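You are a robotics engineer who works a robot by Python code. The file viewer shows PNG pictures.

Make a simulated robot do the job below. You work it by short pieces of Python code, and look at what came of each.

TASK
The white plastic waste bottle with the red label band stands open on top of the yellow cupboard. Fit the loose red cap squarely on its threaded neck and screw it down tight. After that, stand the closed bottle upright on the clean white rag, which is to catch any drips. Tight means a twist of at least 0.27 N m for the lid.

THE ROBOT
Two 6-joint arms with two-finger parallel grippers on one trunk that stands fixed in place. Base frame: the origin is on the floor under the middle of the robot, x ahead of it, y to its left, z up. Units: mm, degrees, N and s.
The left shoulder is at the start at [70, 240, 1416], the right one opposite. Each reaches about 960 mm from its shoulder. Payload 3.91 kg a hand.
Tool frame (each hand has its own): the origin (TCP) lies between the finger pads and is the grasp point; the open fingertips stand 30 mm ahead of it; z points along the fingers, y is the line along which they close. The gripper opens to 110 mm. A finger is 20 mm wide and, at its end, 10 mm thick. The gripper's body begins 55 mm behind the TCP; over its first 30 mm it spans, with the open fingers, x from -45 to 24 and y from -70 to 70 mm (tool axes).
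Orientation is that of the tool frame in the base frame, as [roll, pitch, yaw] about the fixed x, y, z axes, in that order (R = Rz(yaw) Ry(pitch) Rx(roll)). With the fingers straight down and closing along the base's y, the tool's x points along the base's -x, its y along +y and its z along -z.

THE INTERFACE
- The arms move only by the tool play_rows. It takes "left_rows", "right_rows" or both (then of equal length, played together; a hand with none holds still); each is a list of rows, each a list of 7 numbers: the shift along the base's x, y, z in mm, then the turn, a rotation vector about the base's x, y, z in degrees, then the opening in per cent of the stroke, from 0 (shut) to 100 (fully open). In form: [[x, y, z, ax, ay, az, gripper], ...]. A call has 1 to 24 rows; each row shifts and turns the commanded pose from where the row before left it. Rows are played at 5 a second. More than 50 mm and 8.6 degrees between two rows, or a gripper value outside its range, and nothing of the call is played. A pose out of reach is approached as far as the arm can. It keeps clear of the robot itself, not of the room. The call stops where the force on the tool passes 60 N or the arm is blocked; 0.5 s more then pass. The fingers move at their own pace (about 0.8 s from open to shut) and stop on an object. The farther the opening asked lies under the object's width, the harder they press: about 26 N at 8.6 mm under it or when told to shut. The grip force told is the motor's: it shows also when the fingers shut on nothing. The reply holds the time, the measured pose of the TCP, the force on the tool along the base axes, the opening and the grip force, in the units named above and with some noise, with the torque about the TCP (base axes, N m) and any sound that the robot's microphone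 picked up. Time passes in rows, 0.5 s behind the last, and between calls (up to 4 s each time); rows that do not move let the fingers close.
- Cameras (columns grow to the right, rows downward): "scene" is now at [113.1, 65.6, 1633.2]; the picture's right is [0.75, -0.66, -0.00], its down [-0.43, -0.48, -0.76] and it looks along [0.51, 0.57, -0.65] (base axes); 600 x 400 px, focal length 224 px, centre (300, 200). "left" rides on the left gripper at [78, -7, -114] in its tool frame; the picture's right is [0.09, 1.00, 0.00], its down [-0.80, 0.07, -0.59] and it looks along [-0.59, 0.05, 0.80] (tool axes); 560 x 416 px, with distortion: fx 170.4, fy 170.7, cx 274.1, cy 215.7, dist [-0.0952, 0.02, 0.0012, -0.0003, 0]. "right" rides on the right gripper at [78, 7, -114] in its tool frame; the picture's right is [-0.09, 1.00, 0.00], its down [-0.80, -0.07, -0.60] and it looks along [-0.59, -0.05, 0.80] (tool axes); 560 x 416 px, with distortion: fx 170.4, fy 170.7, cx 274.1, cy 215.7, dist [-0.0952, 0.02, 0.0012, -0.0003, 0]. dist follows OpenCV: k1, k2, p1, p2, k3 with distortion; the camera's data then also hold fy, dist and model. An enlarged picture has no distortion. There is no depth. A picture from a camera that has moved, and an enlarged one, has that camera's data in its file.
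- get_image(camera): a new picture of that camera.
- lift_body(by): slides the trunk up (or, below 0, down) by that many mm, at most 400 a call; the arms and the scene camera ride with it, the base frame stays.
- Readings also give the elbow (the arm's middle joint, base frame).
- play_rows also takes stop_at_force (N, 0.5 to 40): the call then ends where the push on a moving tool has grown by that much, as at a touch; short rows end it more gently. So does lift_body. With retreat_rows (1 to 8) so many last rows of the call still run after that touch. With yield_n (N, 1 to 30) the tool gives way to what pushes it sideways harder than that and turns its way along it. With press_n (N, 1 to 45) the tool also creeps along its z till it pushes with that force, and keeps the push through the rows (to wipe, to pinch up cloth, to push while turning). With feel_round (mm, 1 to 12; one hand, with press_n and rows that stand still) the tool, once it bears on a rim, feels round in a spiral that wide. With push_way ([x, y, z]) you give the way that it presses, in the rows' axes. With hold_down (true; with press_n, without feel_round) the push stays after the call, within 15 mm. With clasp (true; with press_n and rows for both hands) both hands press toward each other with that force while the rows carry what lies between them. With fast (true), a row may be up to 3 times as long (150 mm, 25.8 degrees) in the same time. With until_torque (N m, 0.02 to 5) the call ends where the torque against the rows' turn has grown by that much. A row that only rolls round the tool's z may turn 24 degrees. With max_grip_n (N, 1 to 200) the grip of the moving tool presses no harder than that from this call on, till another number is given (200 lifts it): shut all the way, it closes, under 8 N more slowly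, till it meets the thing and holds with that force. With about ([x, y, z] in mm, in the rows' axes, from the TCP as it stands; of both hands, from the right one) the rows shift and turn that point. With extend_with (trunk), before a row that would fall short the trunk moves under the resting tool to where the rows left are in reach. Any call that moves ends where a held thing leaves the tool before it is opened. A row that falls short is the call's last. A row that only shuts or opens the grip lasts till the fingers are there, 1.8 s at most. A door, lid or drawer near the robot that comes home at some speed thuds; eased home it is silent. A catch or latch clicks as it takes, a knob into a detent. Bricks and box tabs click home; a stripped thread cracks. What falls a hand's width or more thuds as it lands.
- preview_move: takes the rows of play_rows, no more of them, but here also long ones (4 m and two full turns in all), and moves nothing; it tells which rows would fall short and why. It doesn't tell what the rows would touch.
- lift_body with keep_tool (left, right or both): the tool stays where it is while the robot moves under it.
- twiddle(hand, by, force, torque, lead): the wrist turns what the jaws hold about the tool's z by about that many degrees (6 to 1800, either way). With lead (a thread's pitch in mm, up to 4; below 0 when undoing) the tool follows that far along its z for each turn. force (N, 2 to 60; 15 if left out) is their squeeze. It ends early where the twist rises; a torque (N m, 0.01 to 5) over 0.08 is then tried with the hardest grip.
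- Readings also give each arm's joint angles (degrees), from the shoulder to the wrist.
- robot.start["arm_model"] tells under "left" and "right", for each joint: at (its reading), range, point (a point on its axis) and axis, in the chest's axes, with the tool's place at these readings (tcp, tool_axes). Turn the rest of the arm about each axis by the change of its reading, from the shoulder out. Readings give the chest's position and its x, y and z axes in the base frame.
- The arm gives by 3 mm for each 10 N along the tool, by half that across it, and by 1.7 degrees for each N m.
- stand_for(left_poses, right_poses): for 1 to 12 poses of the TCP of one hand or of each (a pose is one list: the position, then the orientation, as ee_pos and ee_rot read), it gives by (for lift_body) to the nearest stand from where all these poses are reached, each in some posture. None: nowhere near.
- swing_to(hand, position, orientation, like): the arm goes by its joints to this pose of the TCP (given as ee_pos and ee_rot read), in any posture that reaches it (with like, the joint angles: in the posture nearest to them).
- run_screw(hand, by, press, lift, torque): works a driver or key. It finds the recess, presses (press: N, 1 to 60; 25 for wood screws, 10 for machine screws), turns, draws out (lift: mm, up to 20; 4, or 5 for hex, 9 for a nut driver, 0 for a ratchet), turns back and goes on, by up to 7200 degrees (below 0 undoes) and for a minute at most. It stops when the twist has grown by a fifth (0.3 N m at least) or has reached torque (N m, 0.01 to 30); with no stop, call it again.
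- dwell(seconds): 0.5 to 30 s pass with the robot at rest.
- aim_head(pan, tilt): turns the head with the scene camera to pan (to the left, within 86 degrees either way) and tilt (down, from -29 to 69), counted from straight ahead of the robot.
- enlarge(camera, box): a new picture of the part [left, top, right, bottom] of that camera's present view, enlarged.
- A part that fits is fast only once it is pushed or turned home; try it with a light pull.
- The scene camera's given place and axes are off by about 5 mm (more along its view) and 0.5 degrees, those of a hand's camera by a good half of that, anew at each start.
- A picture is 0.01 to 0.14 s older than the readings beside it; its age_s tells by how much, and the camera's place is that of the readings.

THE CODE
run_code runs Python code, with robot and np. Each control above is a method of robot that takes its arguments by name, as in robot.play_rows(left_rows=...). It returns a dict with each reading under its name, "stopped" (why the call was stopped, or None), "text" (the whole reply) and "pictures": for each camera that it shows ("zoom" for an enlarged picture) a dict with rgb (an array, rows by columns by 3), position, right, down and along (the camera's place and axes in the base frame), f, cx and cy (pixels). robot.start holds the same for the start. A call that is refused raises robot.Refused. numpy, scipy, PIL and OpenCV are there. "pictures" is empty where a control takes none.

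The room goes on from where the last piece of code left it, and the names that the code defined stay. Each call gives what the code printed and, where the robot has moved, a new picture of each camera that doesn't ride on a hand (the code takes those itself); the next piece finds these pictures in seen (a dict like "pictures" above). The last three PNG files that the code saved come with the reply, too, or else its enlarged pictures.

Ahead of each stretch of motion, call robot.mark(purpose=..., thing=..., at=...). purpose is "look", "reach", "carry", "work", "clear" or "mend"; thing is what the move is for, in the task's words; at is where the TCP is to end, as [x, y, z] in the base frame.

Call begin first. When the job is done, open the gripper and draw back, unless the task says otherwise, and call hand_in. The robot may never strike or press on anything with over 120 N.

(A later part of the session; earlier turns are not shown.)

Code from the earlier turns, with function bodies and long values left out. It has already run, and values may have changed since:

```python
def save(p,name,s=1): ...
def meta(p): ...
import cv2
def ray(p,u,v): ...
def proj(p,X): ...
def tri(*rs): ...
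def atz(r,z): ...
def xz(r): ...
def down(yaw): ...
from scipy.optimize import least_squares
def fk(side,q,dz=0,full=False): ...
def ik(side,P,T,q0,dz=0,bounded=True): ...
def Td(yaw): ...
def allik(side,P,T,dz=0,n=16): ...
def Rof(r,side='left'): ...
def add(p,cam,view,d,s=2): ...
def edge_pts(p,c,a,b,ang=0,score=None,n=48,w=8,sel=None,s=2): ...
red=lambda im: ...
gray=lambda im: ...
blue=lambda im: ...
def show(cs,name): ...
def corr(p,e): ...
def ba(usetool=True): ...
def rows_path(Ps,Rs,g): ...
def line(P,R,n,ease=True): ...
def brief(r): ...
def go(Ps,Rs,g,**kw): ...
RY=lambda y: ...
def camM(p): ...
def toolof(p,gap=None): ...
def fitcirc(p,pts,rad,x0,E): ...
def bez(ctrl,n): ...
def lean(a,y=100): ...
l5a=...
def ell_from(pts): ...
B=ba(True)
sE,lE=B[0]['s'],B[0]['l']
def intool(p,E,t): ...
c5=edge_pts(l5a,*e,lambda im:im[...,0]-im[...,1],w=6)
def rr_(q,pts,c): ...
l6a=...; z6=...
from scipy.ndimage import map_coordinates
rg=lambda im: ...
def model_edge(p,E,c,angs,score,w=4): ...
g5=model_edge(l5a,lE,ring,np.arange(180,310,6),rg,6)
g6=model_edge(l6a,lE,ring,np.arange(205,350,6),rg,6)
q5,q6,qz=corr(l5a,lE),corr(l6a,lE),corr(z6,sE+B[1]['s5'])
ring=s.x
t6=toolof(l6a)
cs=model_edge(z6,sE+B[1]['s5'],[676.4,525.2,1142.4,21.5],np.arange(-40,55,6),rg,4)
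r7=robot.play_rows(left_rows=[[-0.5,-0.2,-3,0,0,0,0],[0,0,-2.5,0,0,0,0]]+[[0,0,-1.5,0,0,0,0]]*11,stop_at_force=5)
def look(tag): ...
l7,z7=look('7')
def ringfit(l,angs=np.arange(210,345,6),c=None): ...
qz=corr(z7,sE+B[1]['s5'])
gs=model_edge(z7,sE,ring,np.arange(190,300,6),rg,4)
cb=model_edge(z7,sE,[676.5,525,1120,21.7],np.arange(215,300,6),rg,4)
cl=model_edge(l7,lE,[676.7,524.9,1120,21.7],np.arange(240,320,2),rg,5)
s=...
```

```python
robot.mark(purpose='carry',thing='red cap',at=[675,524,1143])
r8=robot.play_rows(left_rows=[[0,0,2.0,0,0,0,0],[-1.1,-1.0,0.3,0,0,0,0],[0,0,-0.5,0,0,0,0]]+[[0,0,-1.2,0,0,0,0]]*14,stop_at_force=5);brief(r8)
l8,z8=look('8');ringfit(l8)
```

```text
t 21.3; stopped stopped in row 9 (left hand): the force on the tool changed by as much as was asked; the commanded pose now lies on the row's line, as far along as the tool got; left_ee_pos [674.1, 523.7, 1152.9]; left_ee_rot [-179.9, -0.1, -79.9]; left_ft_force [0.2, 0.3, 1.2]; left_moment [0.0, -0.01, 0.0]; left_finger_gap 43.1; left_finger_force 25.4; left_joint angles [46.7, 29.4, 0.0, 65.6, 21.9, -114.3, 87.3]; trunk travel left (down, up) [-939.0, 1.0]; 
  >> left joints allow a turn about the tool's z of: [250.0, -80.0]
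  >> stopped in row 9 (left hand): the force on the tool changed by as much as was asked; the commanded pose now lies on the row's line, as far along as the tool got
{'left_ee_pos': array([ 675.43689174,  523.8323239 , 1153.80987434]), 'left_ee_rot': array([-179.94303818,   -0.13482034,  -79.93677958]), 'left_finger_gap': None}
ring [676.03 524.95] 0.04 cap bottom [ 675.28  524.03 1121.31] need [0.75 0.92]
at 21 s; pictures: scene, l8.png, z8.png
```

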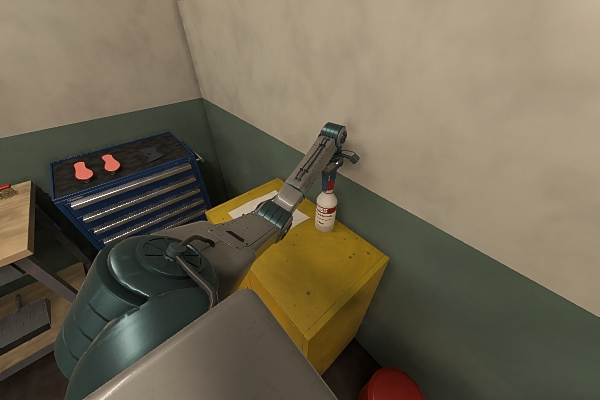

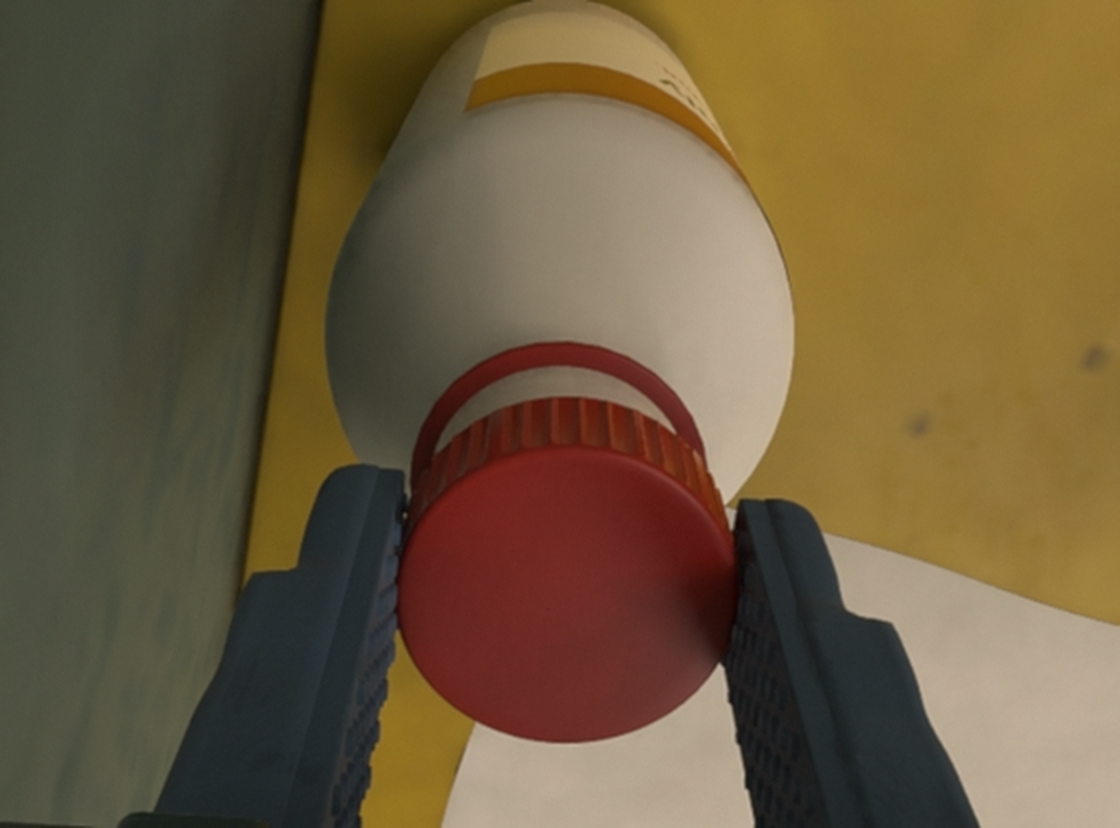

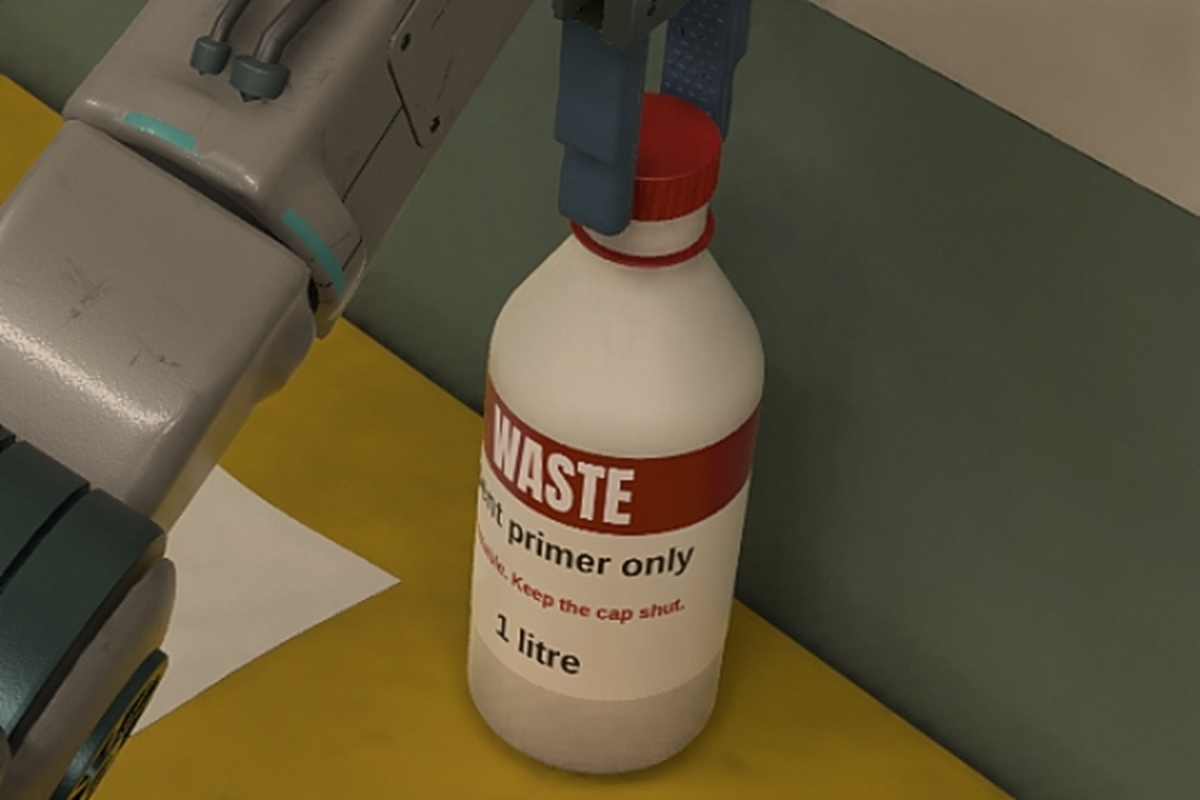

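```python
def offs(l,z,zb=1121,sa=(215,300),la=(240,320)):
    qz=corr(z,sE);ql=corr(l,lE)
    gs=model_edge(z,sE,ring,np.arange(200,305,3),rg,4);gl=model_edge(l,lE,ring,np.arange(215,345,3),rg,7)
    a=least_squares(lambda c:rr_(qz,gs,np.array([c[0],c[1],ring[2],ring[3]])),[676,525],loss='soft_l1',f_scale=.2).x
    b=least_squares(lambda c:rr_(ql,gl,np.array([c[0],c[1],ring[2],ring[3]])),[676,525],loss='soft_l1',f_scale=.2).x
    cb=model_edge(z,sE,[a[0],a[1],zb,21.8],np.arange(*sa,3),rg,4);cl=model_edge(l,lE,[b[0],b[1],zb,21.8],np.arange(*la,1),rg,7)
    ct=model_edge(z,sE,[a[0],a[1],zb+15.5,21.6],np.arange(-50,55,3),rg,4)
    f=lambda x:np.r_[rr_(qz,cb,np.r_[a+x[:2],x[2],x[3]]),rr_(ql,cl,np.r_[b+x[:2],x[2],x[3]]),rr_(qz,ct,np.r_[a+x[:2],x[4],x[5]]),rr_(ql,c5+[l['cx']-l5a['cx'],l['cy']-l5a['cy']] if False else (c5-[l5a['cx'],l5a['cy']])/l5a['f']*l['f']+[l['cx'],l['cy']],np.r_[b+x[:2],x[4],x[5]])]
    s=least_squares(f,[0,0,zb,21.8,zb+15.5,21.6],loss='soft_l1',f_scale=.2);print('cap-ring offset, zb, rb, zt, rt',s.x.round(2),np.std(s.fun).round(2),a.round(2),b.round(2))
offs(l7,z7);offs(l8,z8);offs(l6a,z6,1126.5)
for k in range(2):
    l=robot.enlarge(camera='left',box=[230,140,323,210])['pictures']['zoom'];z=robot.enlarge(camera='scene',box=[305,174,353,206])['pictures']['zoom'];print(toolof(l));offs(l,z)
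save(z,'zz.png',2);save(l,'ll.png',2)
```

```text
cap-ring offset, zb, rb, zt, rt [   0.19    1.   1120.67   21.59 1135.56   21.58] 0.28 [676.28 525.04] [676.44 524.54]
cap-ring offset, zb, rb, zt, rt [  -1.06    0.48 1120.55   21.8  1135.48   21.77] 0.27 [675.55 524.57] [676.04 524.95]
cap-ring offset, zb, rb, zt, rt [   0.53    1.31 1125.7    21.55 1140.97   21.68] 0.32 [675.58 524.79] [675.42 525.19]
{'left_ee_pos': array([ 675.43689174,  523.8323239 , 1153.80987434]), 'left_ee_rot': array([-179.94303818,   -0.13482034,  -79.93677958]), 'left_finger_gap': None}
cap-ring offset, zb, rb, zt, rt [  -1.04    0.43 1120.25   21.64 1135.63   21.76] 0.19 [675.67 524.62] [676.05 524.8 ]
{'left_ee_pos': array([ 675.43689174,  523.8323239 , 1153.80987434]), 'left_ee_rot': array([-179.94303818,   -0.13482034,  -79.93677958]), 'left_finger_gap': None}
cap-ring offset, zb, rb, zt, rt [  -1.04    0.43 1120.27   21.65 1135.62   21.76] 0.19 [675.68 524.62] [676.04 524.8 ]
at 21 s; pictures: zz.png, ll.png
```

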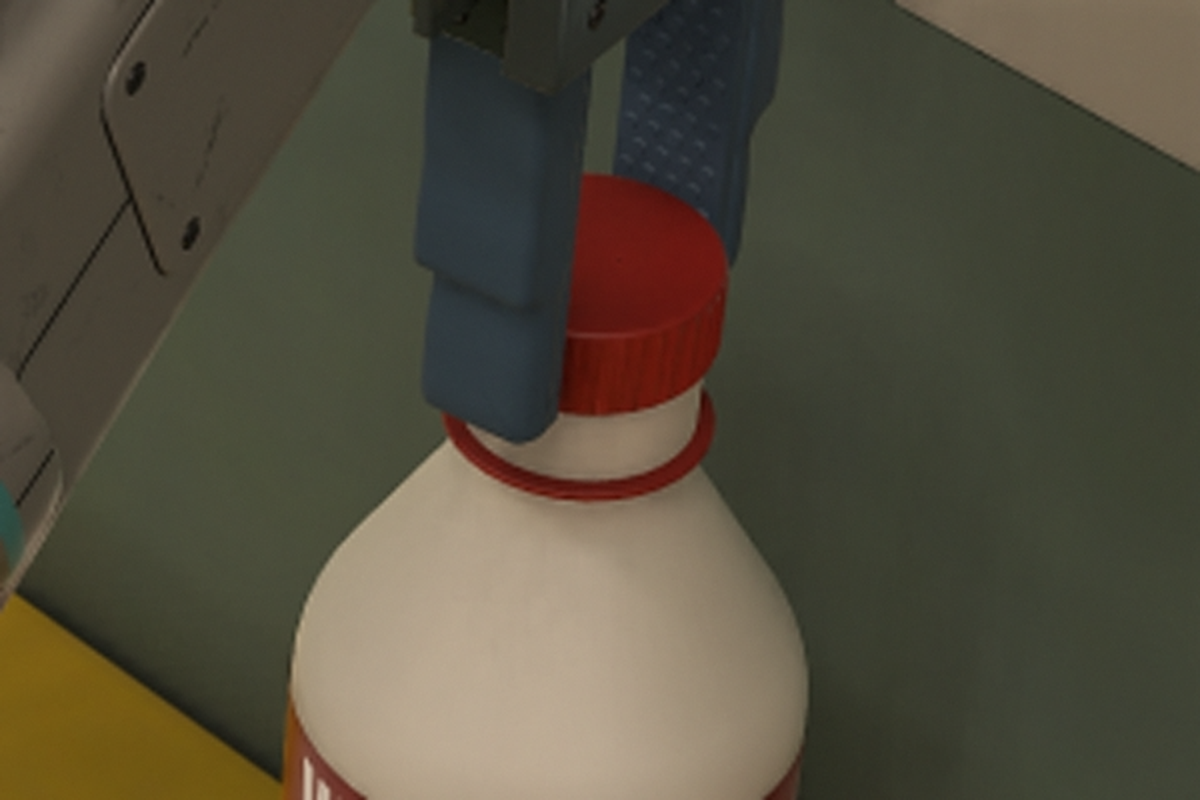

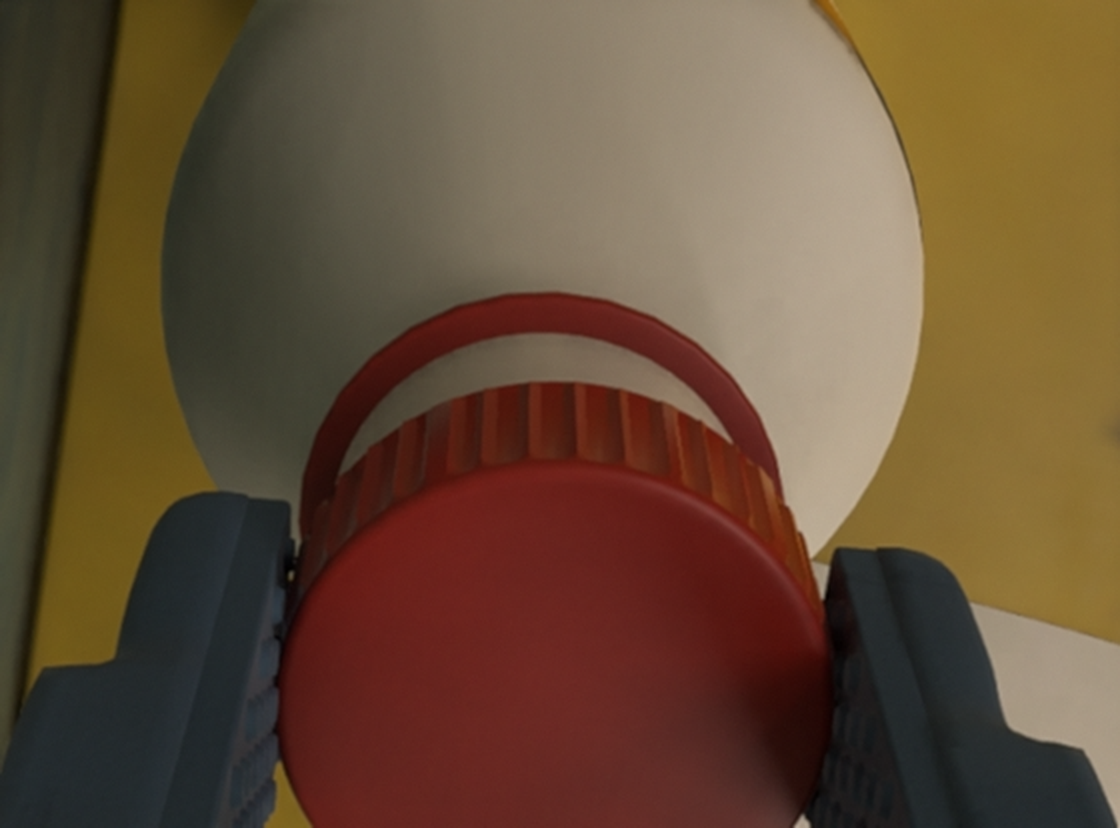

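```python
robot.mark(purpose='work',thing='red cap',at=[676,523.5,1143])
r9=robot.play_rows(left_rows=[[0.2,-0.2,0,0,0,-3,0]]*2+[[0.1,-0.05,0,0,0,-3,0]]*3+[[0,0,0,0,0,-3,0]]*4,press_n=5,until_torque=0.2);brief(r9)
def look(tag):
    l=robot.enlarge(camera='left',box=[215,120,338,212])['pictures']['zoom'];save(l,'l%s.png'%tag,2)
    z=robot.enlarge(camera='scene',box=[280,174,370,234])['pictures']['zoom'];save(z,'z%s.png'%tag,2)
    print(toolof(l));return l,z
l9,z9=look('9')
```

```text
t 23.7; stopped None; left_ee_pos [674.5, 521.3, 1143.9]; left_ee_rot [-180.0, 0.1, -107.2]; left_ft_force [0.5, 0.3, 7.8]; left_moment [-0.04, 0.01, 0.05]; left_finger_gap 43.1; left_finger_force 25.8; left_joint angles [46.2, 29.1, 0.0, 64.8, 21.5, -113.0, 59.9]; trunk travel left (down, up) [-939.0, 1.0]; 
  >> left joints allow a turn about the tool's z of: [230.0, -110.0]
{'left_ee_pos': array([ 675.93843083,  521.55261644, 1143.65635435]), 'left_ee_rot': array([-179.96557924,    0.04444446, -107.17651593]), 'left_finger_gap': None}
at 24 s; pictures: scene, l9.png, z9.png
```

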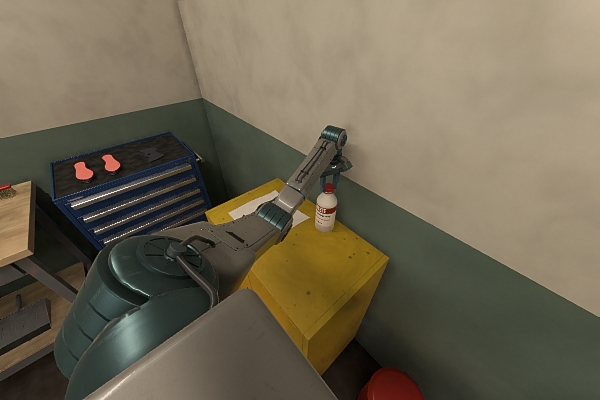

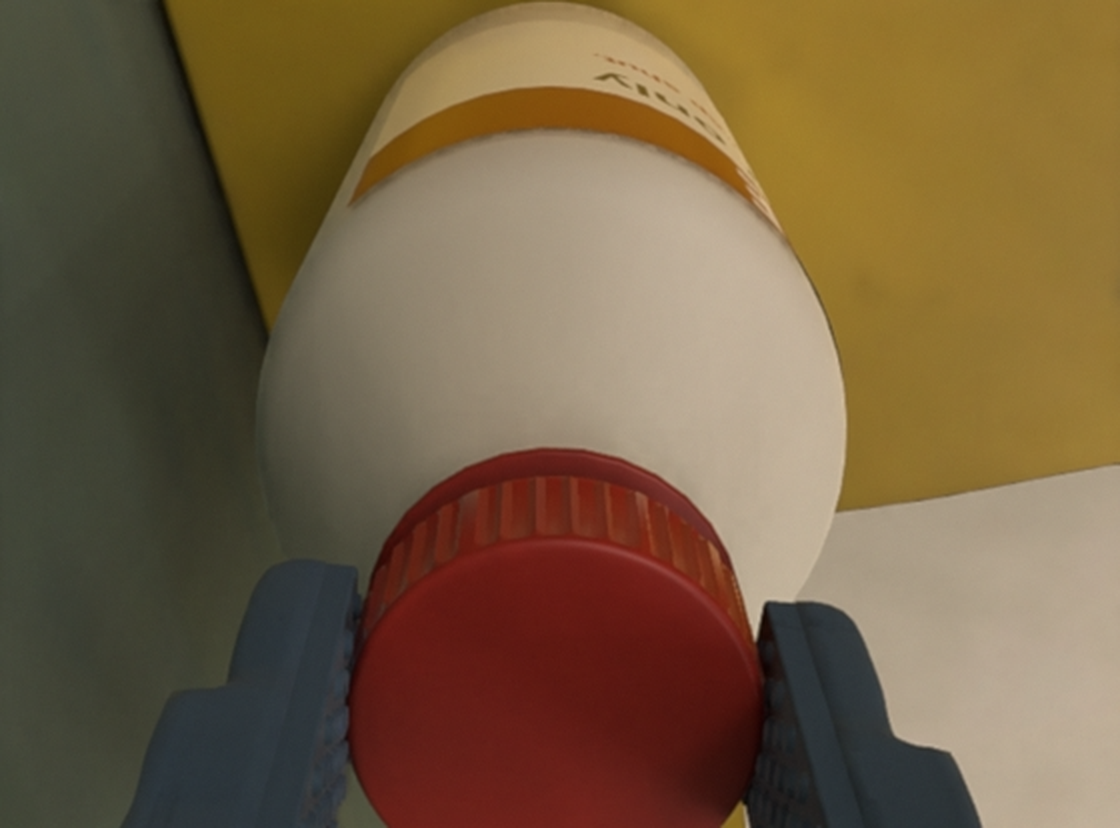

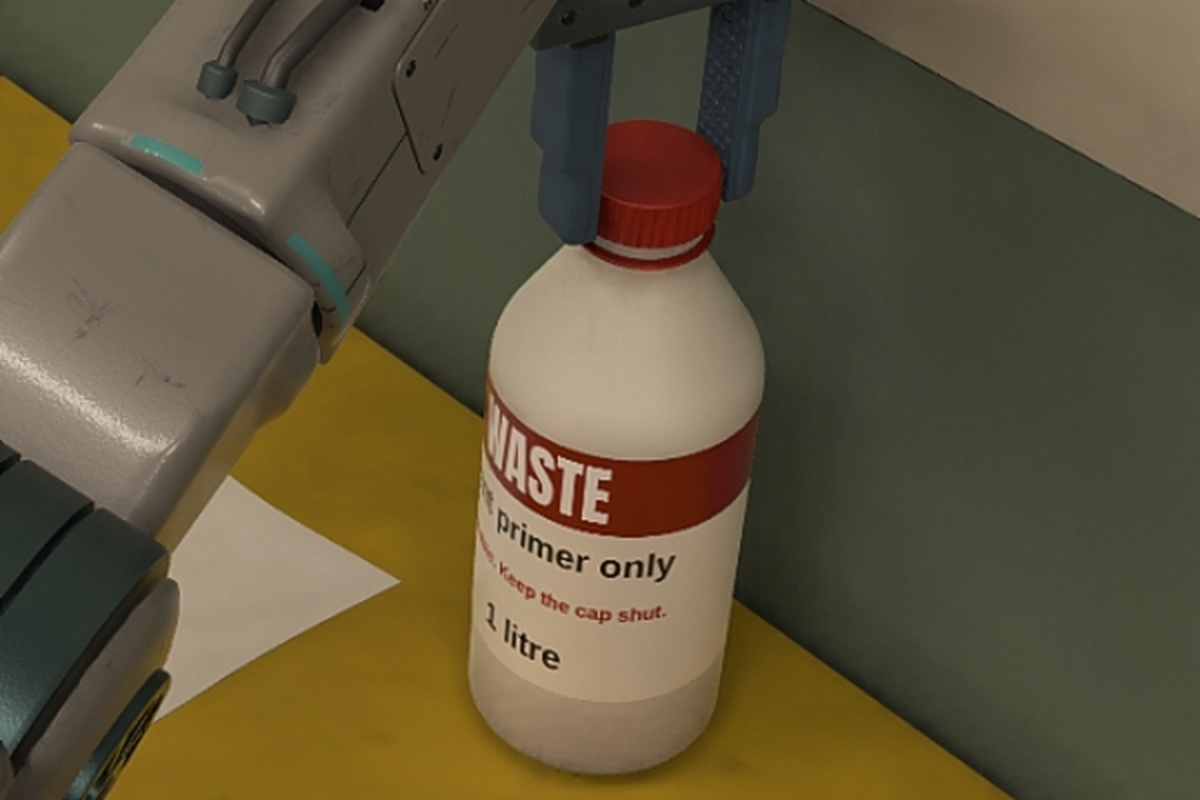

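```python
def turn_rows(y0,y1,n,ecc=1.3,shift=(0,0),g=0,steps=None):
    ys=np.linspace(y0,y1,n+1) if steps is None else y0+np.r_[0,np.cumsum(steps)]
    tx=np.stack([-np.cos(np.radians(ys)),-np.sin(np.radians(ys))],1)*ecc
    d=np.diff(tx,axis=0);d[:2]+=np.array(shift)/2
    return [[float(a),float(b),0,0,0,float(c),g] for (a,b),c in zip(d,np.diff(ys))]
robot.mark(purpose='work',thing='red cap',at=[676,526,1141])
r10=robot.play_rows(left_rows=turn_rows(73,0,0,shift=(0,1.7),steps=[-2,-5]+[-8.2]*22),press_n=15,until_torque=0.35);brief(r10)
l10,z10=look('10')
```

```text
t 29.2; stopped None; left_ee_pos [675.5, 525.5, 1141.9]; left_ee_rot [179.8, 0.1, 65.6]; left_ft_force [-0.7, -1.9, 13.7]; left_moment [-0.11, 0.16, 0.06]; left_finger_gap 43.1; left_finger_force 25.8; left_joint angles [46.5, 29.2, 0.0, 63.6, 21.7, -112.3, -127.8]; trunk travel left (down, up) [-939.0, 1.0]; 
  >> left joints allow a turn about the tool's z of: [40.0, -300.0]
{'left_ee_pos': array([ 675.2993038 ,  524.99531113, 1141.25666337]), 'left_ee_rot': array([179.73977678,   0.1639754 ,  65.53057324]), 'left_finger_gap': None}
at 29 s; pictures: scene, l10.png, z10.png
```

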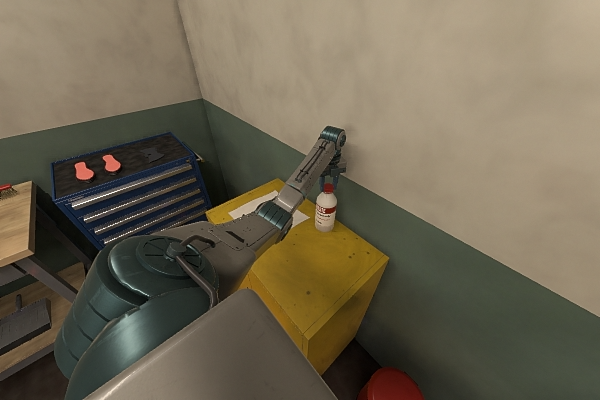

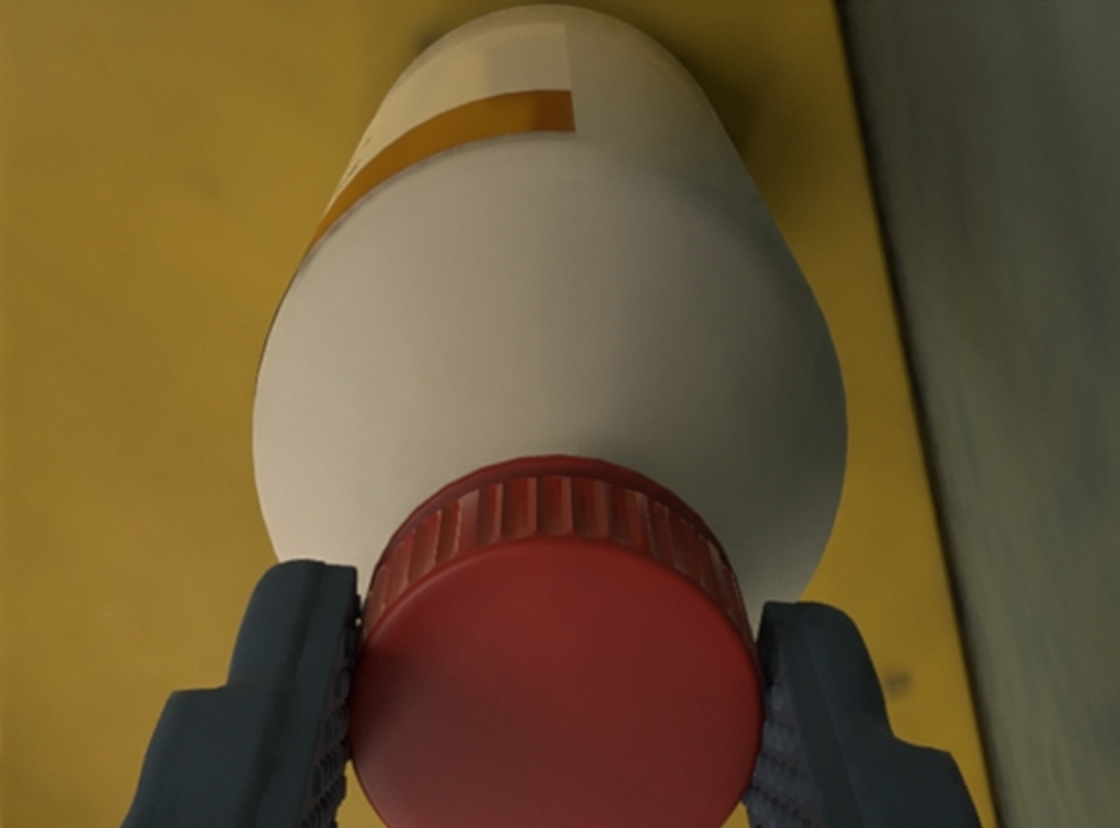

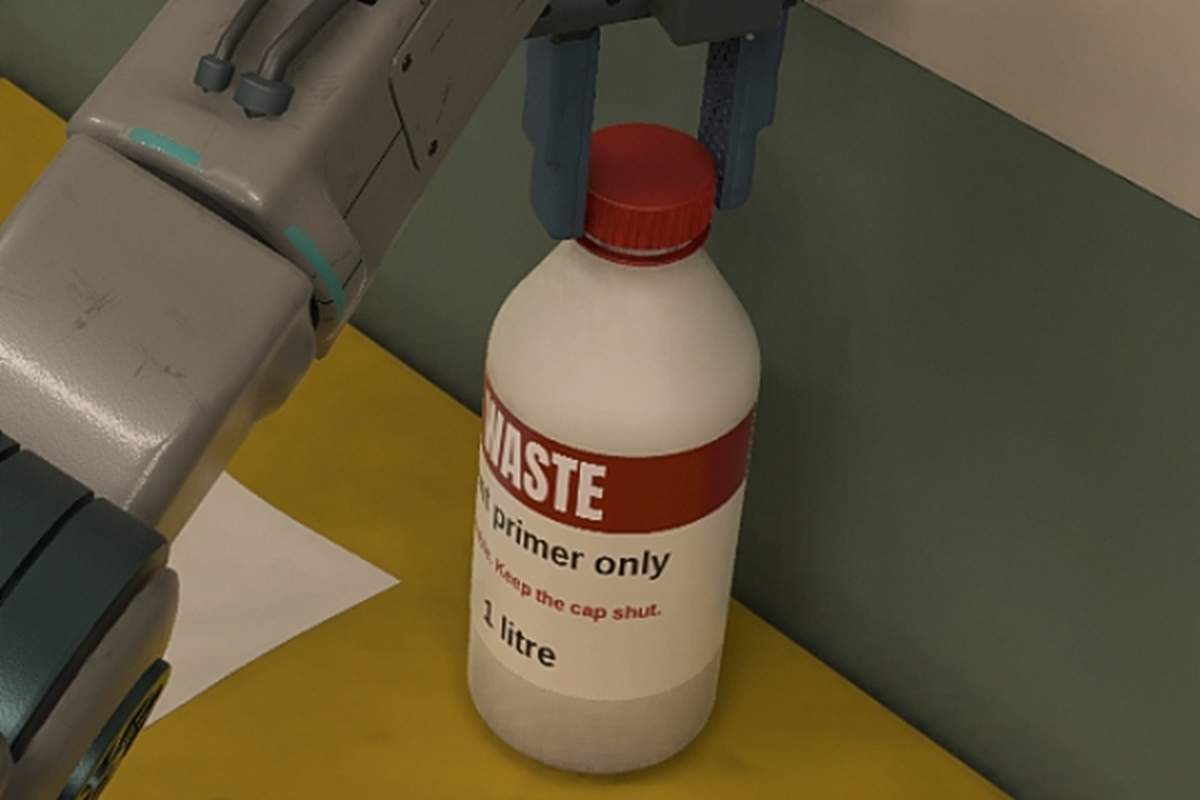

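```python
robot.mark(purpose='work',thing='red cap',at=[675,524.5,1141])
rows=[[-0.1,-0.6,3.6,0,0,0,0],[0,0,0,0,0,0,50]]+[[0,0,0,0,0,a,50] for a in [10,20]+[23]*7+[16,7]]
r11=robot.play_rows(left_rows=rows);brief(r11)
l11,z11=look('11');ringfit(l11)
```

```text
t 32.9; stopped None; left_ee_pos [674.4, 526.1, 1136.2]; left_ee_rot [179.8, 0.1, -80.3]; left_ft_force [-0.1, 0.3, 0.6]; left_moment [-0.01, 0.01, 0.02]; left_finger_gap 54.5; left_finger_force 0.0; left_joint angles [46.1, 29.2, 0.0, 63.9, 21.5, -112.3, 86.3]; trunk travel left (down, up) [-939.0, 1.0]; 
  >> left joints allow a turn about the tool's z of: [250.0, -80.0]
{'left_ee_pos': array([ 676.54586921,  524.83350339, 1137.08972261]), 'left_ee_rot': array([179.83198335,  -0.02299456, -80.38315365]), 'left_finger_gap': None}
ring [675.22 524.82] 0.96 cap bottom [ 676.26  525.08 1104.59] need [-1.04 -0.26]
at 33 s; pictures: scene, l11.png, z11.png
```

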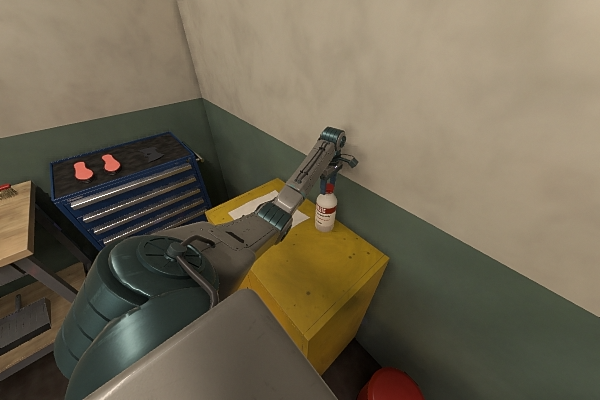

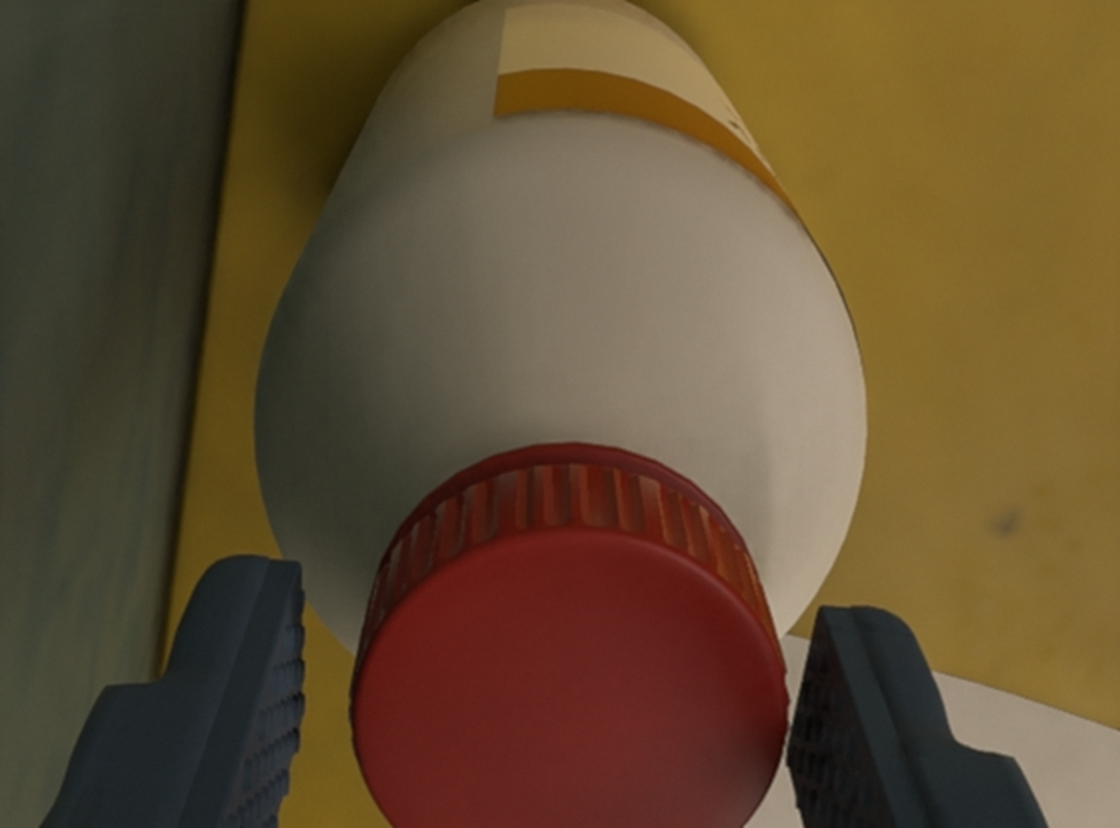

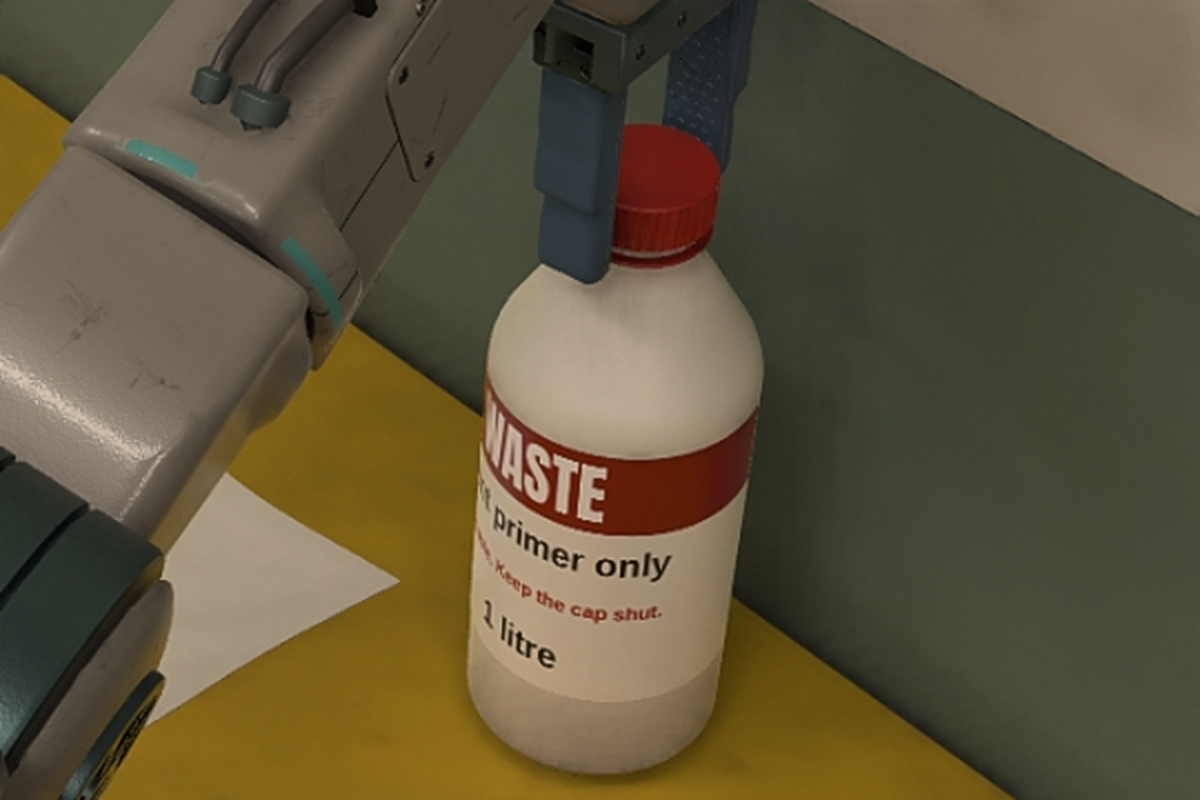

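```python
def capintool(l,c0=(0,0,13)):
    t=toolof(l);q=intool(l,lE,t);c=np.array(c0,float)
    for it in range(3):
        pts=model_edge(q,np.zeros(6),np.r_[c,21.7],np.arange(0,360,5),rg,12 if it==0 else 4)
        c,sd=fitcirc(q,pts,21.72,c,np.zeros(6))
    print('cap top in tool',c.round(2),round(sd,2),'world shift',Rof(t).apply([c[0],c[1],0]).round(2),'world',(t['left_ee_pos']+Rof(t).apply(c)).round(1));return c
capintool(l8,(-1,0,17))
l=robot.enlarge(camera='left',box=[215,140,338,232])['pictures']['zoom'];capintool(l,(1,1,13));save(l,'ll.png',2)
```

```text
cap top in tool [-1.41  0.31 17.88] 0.21 world shift [-0.56  1.33 -0.  ] world [ 674.9  525.1 1135.9]
cap top in tool [ 1.88  1.41 12.92] 0.2 world shift [-1.08 -2.09  0.  ] world [ 675.4  522.7 1124.2]
at 33 s; pictures: ll.png
```

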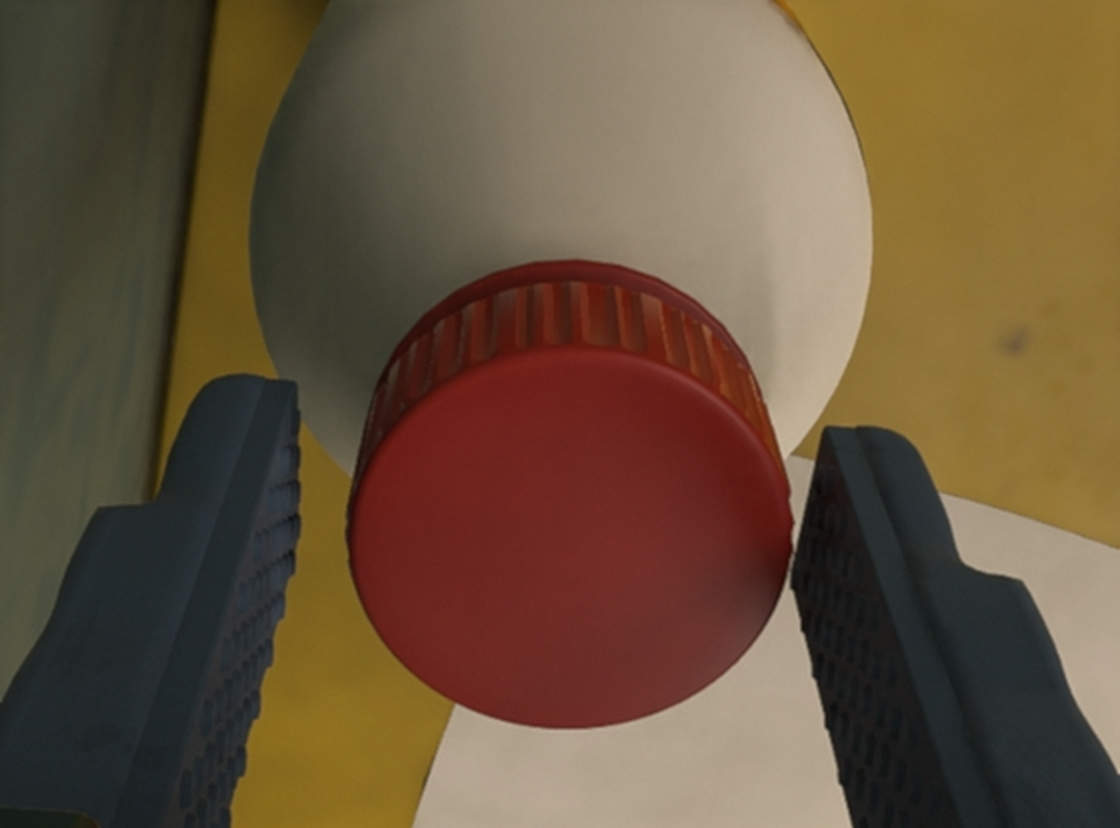

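```python
robot.mark(purpose='work',thing='red cap',at=[675,524,1139])
r12=robot.play_rows(left_rows=[[-0.6,-1.6,3.5,0,0,0,50],[0,0,0,0,0,0,45],[0,0,0,0,0,0,0]]);brief(r12)
l12=robot.enlarge(camera='left',box=[215,140,338,232])['pictures']['zoom'];c=capintool(l12,(0,0.3,16))
if abs(c[0])<2 and 14.5<c[2]<20:
    r13=robot.play_rows(left_rows=turn_rows(99.6,0,0,ecc=-c[0],steps=[-2,-5]+[-7.5]*22),press_n=20,until_torque=0.2);brief(r13)
    def look(tag):
        l=robot.enlarge(camera='left',box=[205,125,348,232])['pictures']['zoom'];save(l,'l%s.png'%tag,2)
        z=robot.enlarge(camera='scene',box=[280,174,370,234])['pictures']['zoom'];save(z,'z%s.png'%tag,2)
        print(toolof(l));return l,z
    l13,z13=look('13');capintool(l13,c)
```

```text
t 34.5; stopped None; left_ee_pos [674.6, 524.4, 1139.8]; left_ee_rot [179.7, 0.1, -80.3]; left_ft_force [-0.1, -0.3, 0.9]; left_moment [-0.02, -0.01, 0.01]; left_finger_gap 42.4; left_finger_force 26.2; left_joint angles [46.2, 29.1, 0.0, 64.2, 21.5, -112.8, 86.4]; trunk travel left (down, up) [-939.0, 1.0]; 
  >> left joints allow a turn about the tool's z of: [250.0, -80.0]
cap top in tool [ 0.34  0.31 15.9 ] 0.23 world shift [-0.25 -0.39  0.  ] world [ 674.6  524.2 1123.6]
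t 40.8; stopped None; left_ee_pos [673.8, 523.2, 1139.5]; left_ee_rot [179.6, 0.1, 108.2]; left_ft_force [-0.7, -0.6, 19.7]; left_moment [-0.08, 0.22, 0.2]; left_finger_gap 42.4; left_finger_force 26.6; left_joint angles [46.0, 29.1, 0.0, 63.9, 21.6, -111.9, -85.2]; trunk travel left (down, up) [-939.0, 1.0]; 
  >> left joints allow a turn about the tool's z of: [80.0, -250.0]
{'left_ee_pos': array([ 673.99403837,  522.67198074, 1139.07040462]), 'left_ee_rot': array([179.65870921,   0.09294843, 108.1039284 ]), 'left_finger_gap': None}
cap top in tool [ 0.61  0.01 15.42] 0.32 world shift [-0.18  0.58 -0.  ] world [ 673.9  523.3 1123.7]
at 41 s; pictures: scene, l13.png, z13.png
```

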